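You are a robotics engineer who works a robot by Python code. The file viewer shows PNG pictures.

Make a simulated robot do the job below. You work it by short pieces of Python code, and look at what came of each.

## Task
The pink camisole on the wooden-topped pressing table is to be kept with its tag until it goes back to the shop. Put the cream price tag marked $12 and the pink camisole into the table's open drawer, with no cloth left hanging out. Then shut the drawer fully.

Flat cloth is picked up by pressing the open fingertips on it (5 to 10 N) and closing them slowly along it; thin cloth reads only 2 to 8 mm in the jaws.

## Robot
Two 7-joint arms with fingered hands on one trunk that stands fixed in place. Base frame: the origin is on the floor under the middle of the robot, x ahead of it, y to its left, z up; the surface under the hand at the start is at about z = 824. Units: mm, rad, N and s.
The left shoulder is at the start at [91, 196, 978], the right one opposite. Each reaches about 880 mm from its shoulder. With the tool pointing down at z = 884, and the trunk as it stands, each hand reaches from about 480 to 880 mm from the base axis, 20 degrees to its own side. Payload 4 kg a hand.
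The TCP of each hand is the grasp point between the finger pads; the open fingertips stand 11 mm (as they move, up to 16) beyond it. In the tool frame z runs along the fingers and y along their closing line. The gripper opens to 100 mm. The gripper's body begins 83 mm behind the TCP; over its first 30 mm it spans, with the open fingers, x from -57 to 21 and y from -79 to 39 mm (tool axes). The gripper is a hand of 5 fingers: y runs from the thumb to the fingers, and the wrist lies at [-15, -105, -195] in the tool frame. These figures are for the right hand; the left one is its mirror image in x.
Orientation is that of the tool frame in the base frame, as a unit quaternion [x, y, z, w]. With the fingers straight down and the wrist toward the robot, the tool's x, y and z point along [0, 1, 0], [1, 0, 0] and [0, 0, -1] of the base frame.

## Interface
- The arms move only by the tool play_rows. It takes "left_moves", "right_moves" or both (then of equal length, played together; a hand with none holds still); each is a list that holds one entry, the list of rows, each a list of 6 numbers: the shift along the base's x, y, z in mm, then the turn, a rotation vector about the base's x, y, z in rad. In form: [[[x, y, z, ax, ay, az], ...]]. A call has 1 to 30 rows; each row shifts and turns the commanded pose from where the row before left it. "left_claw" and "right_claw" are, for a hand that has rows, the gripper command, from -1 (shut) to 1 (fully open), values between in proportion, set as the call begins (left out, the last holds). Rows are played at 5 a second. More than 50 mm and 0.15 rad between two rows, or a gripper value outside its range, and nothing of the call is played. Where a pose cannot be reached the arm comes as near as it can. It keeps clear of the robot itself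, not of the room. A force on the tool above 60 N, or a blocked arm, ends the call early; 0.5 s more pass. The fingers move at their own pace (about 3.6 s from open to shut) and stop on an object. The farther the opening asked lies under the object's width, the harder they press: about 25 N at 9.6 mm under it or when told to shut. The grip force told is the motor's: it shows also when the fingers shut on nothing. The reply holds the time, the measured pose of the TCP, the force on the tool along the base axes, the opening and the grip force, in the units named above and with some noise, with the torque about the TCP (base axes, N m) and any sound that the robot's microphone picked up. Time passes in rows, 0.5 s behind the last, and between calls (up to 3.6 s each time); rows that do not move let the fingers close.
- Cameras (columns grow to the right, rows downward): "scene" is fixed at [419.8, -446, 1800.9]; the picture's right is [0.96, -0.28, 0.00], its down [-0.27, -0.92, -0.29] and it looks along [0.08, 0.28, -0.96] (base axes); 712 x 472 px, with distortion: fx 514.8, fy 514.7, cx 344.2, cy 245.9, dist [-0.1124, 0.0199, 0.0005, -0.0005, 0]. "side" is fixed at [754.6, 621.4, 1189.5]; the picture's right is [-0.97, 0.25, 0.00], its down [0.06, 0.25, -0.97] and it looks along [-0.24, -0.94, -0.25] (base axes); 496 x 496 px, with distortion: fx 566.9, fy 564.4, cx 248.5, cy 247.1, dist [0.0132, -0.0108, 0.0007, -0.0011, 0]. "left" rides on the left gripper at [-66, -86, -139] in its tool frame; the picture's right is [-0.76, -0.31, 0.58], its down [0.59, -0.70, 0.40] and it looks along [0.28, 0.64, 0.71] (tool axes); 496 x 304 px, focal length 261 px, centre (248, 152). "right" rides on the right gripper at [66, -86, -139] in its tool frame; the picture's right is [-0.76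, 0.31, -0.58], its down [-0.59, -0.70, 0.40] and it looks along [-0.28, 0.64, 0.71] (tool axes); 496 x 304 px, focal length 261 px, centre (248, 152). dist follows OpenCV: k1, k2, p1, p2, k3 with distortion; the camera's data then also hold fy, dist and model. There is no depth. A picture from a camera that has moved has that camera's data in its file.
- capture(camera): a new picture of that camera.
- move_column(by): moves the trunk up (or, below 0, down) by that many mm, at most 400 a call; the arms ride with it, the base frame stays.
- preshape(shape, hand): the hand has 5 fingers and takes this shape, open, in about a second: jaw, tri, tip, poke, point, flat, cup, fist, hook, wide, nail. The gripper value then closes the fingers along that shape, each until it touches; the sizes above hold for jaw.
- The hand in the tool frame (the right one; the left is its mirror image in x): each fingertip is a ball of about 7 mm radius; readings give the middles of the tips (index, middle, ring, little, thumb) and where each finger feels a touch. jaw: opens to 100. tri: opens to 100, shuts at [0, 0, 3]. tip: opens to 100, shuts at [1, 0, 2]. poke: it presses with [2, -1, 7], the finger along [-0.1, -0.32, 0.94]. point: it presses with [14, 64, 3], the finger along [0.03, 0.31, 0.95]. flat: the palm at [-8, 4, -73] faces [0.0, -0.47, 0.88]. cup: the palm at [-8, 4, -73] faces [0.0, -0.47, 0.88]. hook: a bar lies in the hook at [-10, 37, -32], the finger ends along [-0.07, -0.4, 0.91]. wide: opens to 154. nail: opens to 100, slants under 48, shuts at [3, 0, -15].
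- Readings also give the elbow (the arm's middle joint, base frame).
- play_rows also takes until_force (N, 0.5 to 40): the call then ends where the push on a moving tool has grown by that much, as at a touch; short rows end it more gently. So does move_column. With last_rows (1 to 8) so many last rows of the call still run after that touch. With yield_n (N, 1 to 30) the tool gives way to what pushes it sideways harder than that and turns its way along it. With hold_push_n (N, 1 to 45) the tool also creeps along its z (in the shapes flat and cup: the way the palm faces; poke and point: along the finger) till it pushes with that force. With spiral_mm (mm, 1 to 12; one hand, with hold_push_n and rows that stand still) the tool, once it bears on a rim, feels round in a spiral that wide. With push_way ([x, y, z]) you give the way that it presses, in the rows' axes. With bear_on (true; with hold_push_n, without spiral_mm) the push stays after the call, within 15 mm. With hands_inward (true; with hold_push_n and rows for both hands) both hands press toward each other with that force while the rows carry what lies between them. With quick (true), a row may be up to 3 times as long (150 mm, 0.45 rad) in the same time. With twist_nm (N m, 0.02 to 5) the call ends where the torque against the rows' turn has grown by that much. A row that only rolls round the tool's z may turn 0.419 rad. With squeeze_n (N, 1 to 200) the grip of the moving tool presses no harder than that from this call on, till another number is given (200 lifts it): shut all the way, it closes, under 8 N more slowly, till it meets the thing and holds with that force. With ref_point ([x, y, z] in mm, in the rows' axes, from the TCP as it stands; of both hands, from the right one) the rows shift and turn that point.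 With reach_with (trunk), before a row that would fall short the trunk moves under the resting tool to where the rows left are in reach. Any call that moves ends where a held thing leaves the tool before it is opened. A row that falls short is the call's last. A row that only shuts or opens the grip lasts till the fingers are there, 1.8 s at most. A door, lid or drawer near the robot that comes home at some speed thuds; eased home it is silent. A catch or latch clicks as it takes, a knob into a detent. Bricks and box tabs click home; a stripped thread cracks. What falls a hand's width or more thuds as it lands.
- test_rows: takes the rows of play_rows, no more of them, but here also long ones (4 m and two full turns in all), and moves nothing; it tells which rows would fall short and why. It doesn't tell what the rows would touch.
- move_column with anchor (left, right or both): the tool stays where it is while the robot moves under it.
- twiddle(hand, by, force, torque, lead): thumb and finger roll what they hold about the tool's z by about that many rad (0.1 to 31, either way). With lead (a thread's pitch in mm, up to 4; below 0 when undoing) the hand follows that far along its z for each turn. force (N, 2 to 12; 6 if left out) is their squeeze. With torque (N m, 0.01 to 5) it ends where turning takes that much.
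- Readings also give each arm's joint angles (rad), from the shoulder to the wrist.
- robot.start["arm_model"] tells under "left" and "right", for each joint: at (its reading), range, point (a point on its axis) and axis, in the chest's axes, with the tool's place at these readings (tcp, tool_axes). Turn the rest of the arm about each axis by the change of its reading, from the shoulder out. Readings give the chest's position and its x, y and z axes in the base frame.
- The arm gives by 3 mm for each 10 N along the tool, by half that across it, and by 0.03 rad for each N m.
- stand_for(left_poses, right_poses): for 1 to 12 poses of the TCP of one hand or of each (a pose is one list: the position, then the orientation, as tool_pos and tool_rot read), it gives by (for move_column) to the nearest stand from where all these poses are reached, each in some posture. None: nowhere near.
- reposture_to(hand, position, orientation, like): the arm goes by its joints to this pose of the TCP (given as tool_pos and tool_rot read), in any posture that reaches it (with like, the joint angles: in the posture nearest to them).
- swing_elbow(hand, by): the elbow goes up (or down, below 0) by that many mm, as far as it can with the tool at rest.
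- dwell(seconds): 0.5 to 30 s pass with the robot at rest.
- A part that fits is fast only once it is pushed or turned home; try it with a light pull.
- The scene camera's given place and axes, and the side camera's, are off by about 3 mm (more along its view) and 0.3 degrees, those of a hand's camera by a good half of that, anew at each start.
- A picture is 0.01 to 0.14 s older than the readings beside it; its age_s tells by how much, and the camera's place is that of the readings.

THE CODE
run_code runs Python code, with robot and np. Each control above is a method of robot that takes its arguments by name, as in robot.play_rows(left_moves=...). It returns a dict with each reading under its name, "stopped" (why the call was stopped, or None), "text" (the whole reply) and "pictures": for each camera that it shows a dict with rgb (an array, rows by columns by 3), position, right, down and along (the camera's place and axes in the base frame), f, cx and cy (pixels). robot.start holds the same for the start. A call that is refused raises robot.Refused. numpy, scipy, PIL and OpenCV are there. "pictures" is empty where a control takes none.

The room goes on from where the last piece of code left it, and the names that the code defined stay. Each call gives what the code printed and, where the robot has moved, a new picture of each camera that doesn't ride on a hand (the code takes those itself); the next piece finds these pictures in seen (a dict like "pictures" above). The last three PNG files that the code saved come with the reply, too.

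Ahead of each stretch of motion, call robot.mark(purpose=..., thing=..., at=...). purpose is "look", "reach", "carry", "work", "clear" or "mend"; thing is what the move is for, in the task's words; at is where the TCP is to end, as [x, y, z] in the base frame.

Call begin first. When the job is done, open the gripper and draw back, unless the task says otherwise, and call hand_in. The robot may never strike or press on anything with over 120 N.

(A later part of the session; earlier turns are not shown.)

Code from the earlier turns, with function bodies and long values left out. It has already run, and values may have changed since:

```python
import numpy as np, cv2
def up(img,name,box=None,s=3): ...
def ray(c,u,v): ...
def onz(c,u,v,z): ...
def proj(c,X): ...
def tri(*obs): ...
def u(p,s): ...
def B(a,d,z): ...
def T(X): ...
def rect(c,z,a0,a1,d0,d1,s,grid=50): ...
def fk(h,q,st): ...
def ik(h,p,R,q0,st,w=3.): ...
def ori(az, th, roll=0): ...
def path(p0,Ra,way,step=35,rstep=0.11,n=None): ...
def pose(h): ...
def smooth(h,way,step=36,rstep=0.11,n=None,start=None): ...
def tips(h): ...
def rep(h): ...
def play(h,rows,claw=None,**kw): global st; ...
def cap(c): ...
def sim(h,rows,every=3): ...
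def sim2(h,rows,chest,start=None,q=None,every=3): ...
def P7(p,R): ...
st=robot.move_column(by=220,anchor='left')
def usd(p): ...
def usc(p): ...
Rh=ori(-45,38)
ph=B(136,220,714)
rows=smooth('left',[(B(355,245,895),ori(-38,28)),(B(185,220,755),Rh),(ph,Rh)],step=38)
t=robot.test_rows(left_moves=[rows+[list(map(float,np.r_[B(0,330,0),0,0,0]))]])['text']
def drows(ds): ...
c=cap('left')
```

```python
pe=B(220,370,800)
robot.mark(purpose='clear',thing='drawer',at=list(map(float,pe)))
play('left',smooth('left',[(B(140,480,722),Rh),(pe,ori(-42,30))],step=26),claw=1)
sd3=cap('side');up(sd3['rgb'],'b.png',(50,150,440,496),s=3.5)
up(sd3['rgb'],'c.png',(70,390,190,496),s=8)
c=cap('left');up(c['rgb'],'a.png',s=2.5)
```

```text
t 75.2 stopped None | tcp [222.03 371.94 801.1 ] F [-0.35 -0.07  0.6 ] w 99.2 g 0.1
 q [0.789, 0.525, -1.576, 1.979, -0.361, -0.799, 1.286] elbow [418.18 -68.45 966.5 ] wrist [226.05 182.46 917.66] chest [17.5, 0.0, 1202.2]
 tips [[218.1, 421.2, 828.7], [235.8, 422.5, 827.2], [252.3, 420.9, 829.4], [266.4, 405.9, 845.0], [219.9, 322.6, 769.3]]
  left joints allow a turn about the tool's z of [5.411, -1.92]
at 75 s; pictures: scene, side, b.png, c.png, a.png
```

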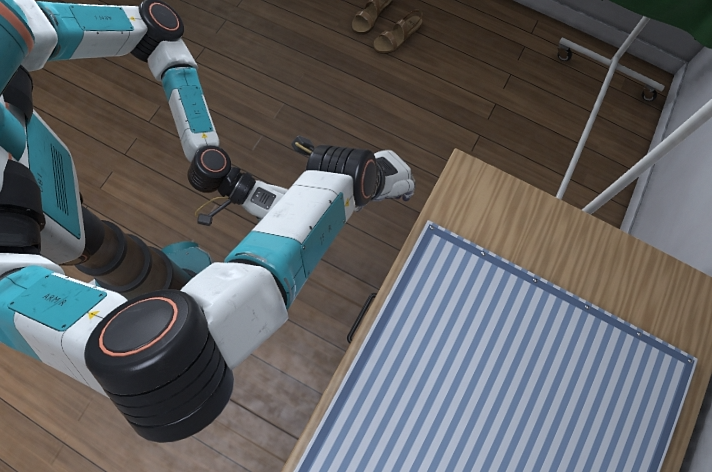

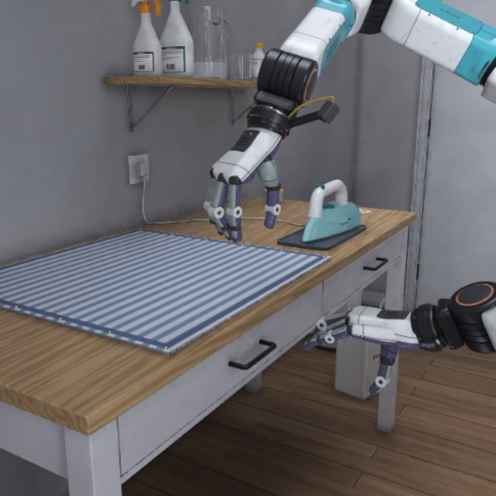

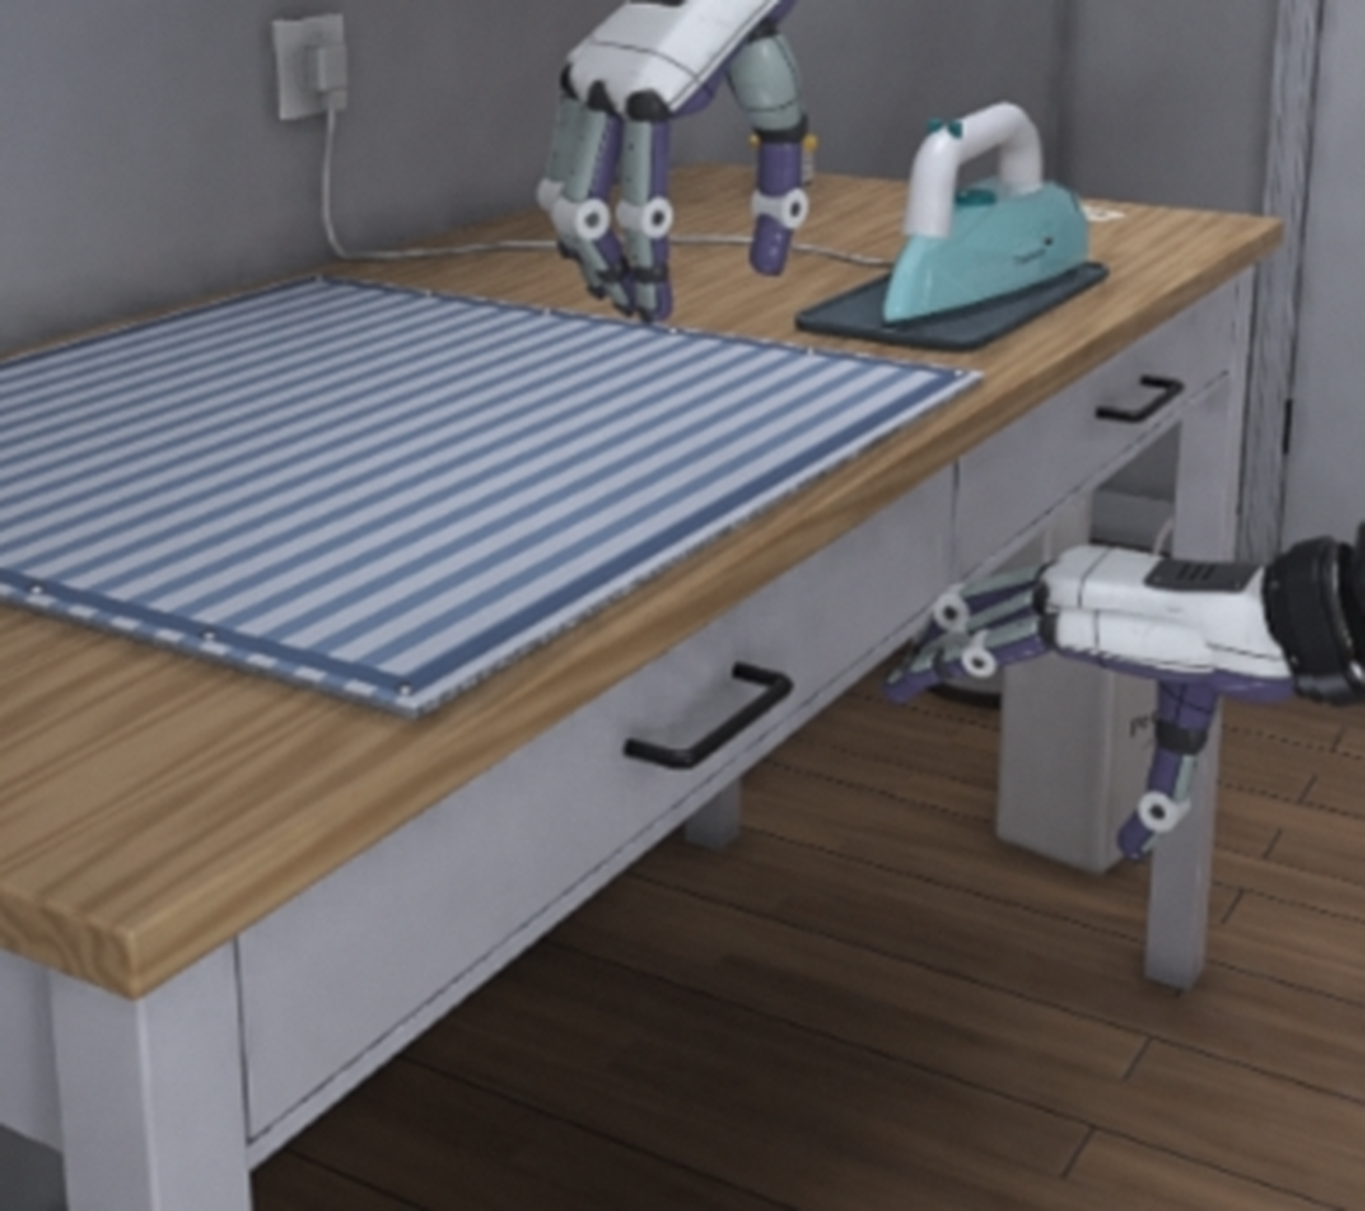

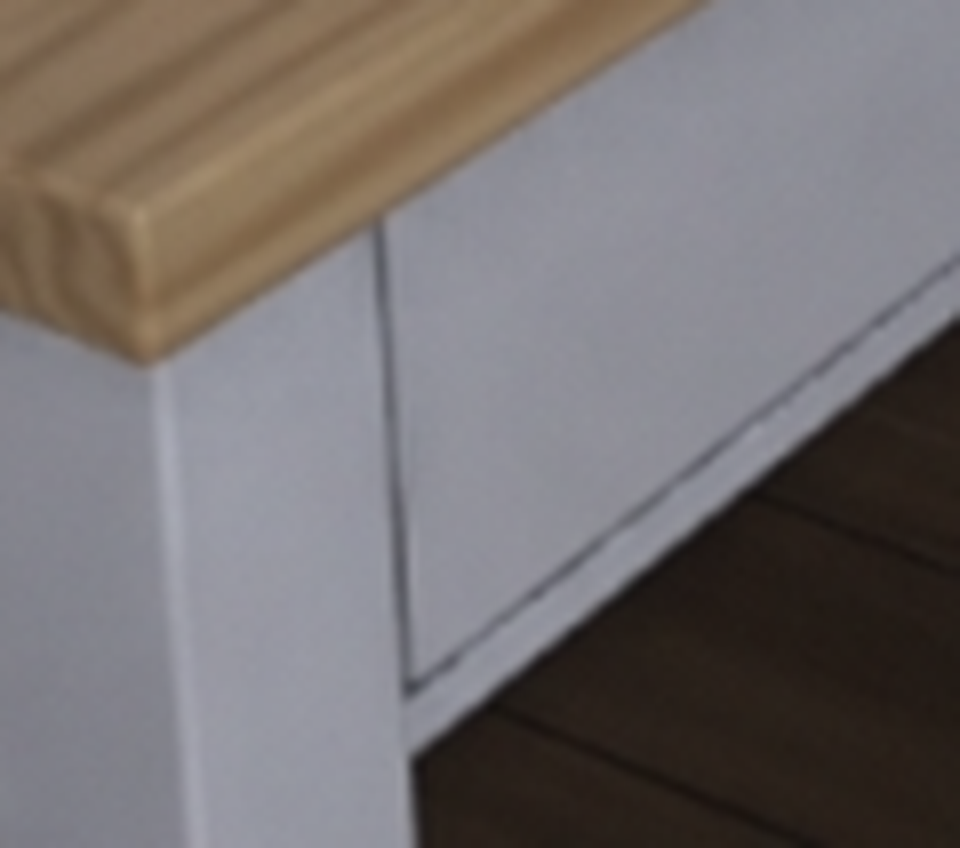

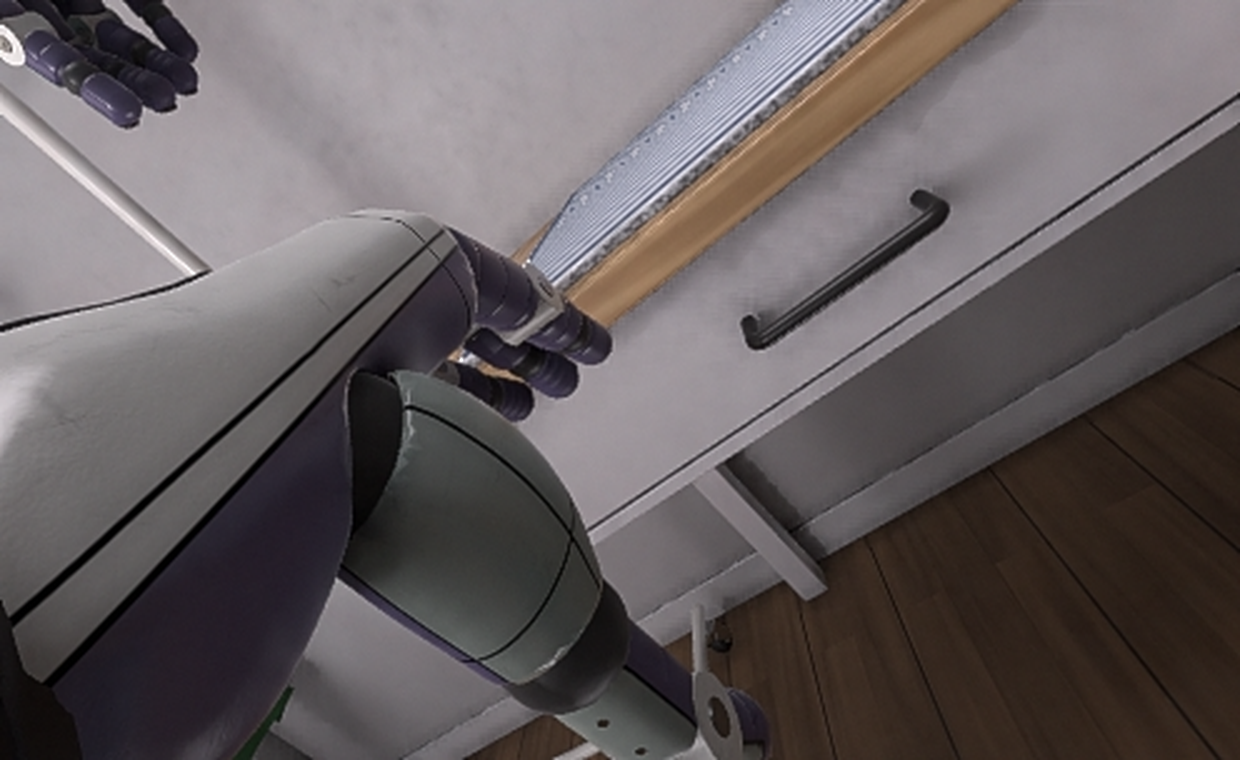

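Request:
hand_in()

```text
Handed in.
```

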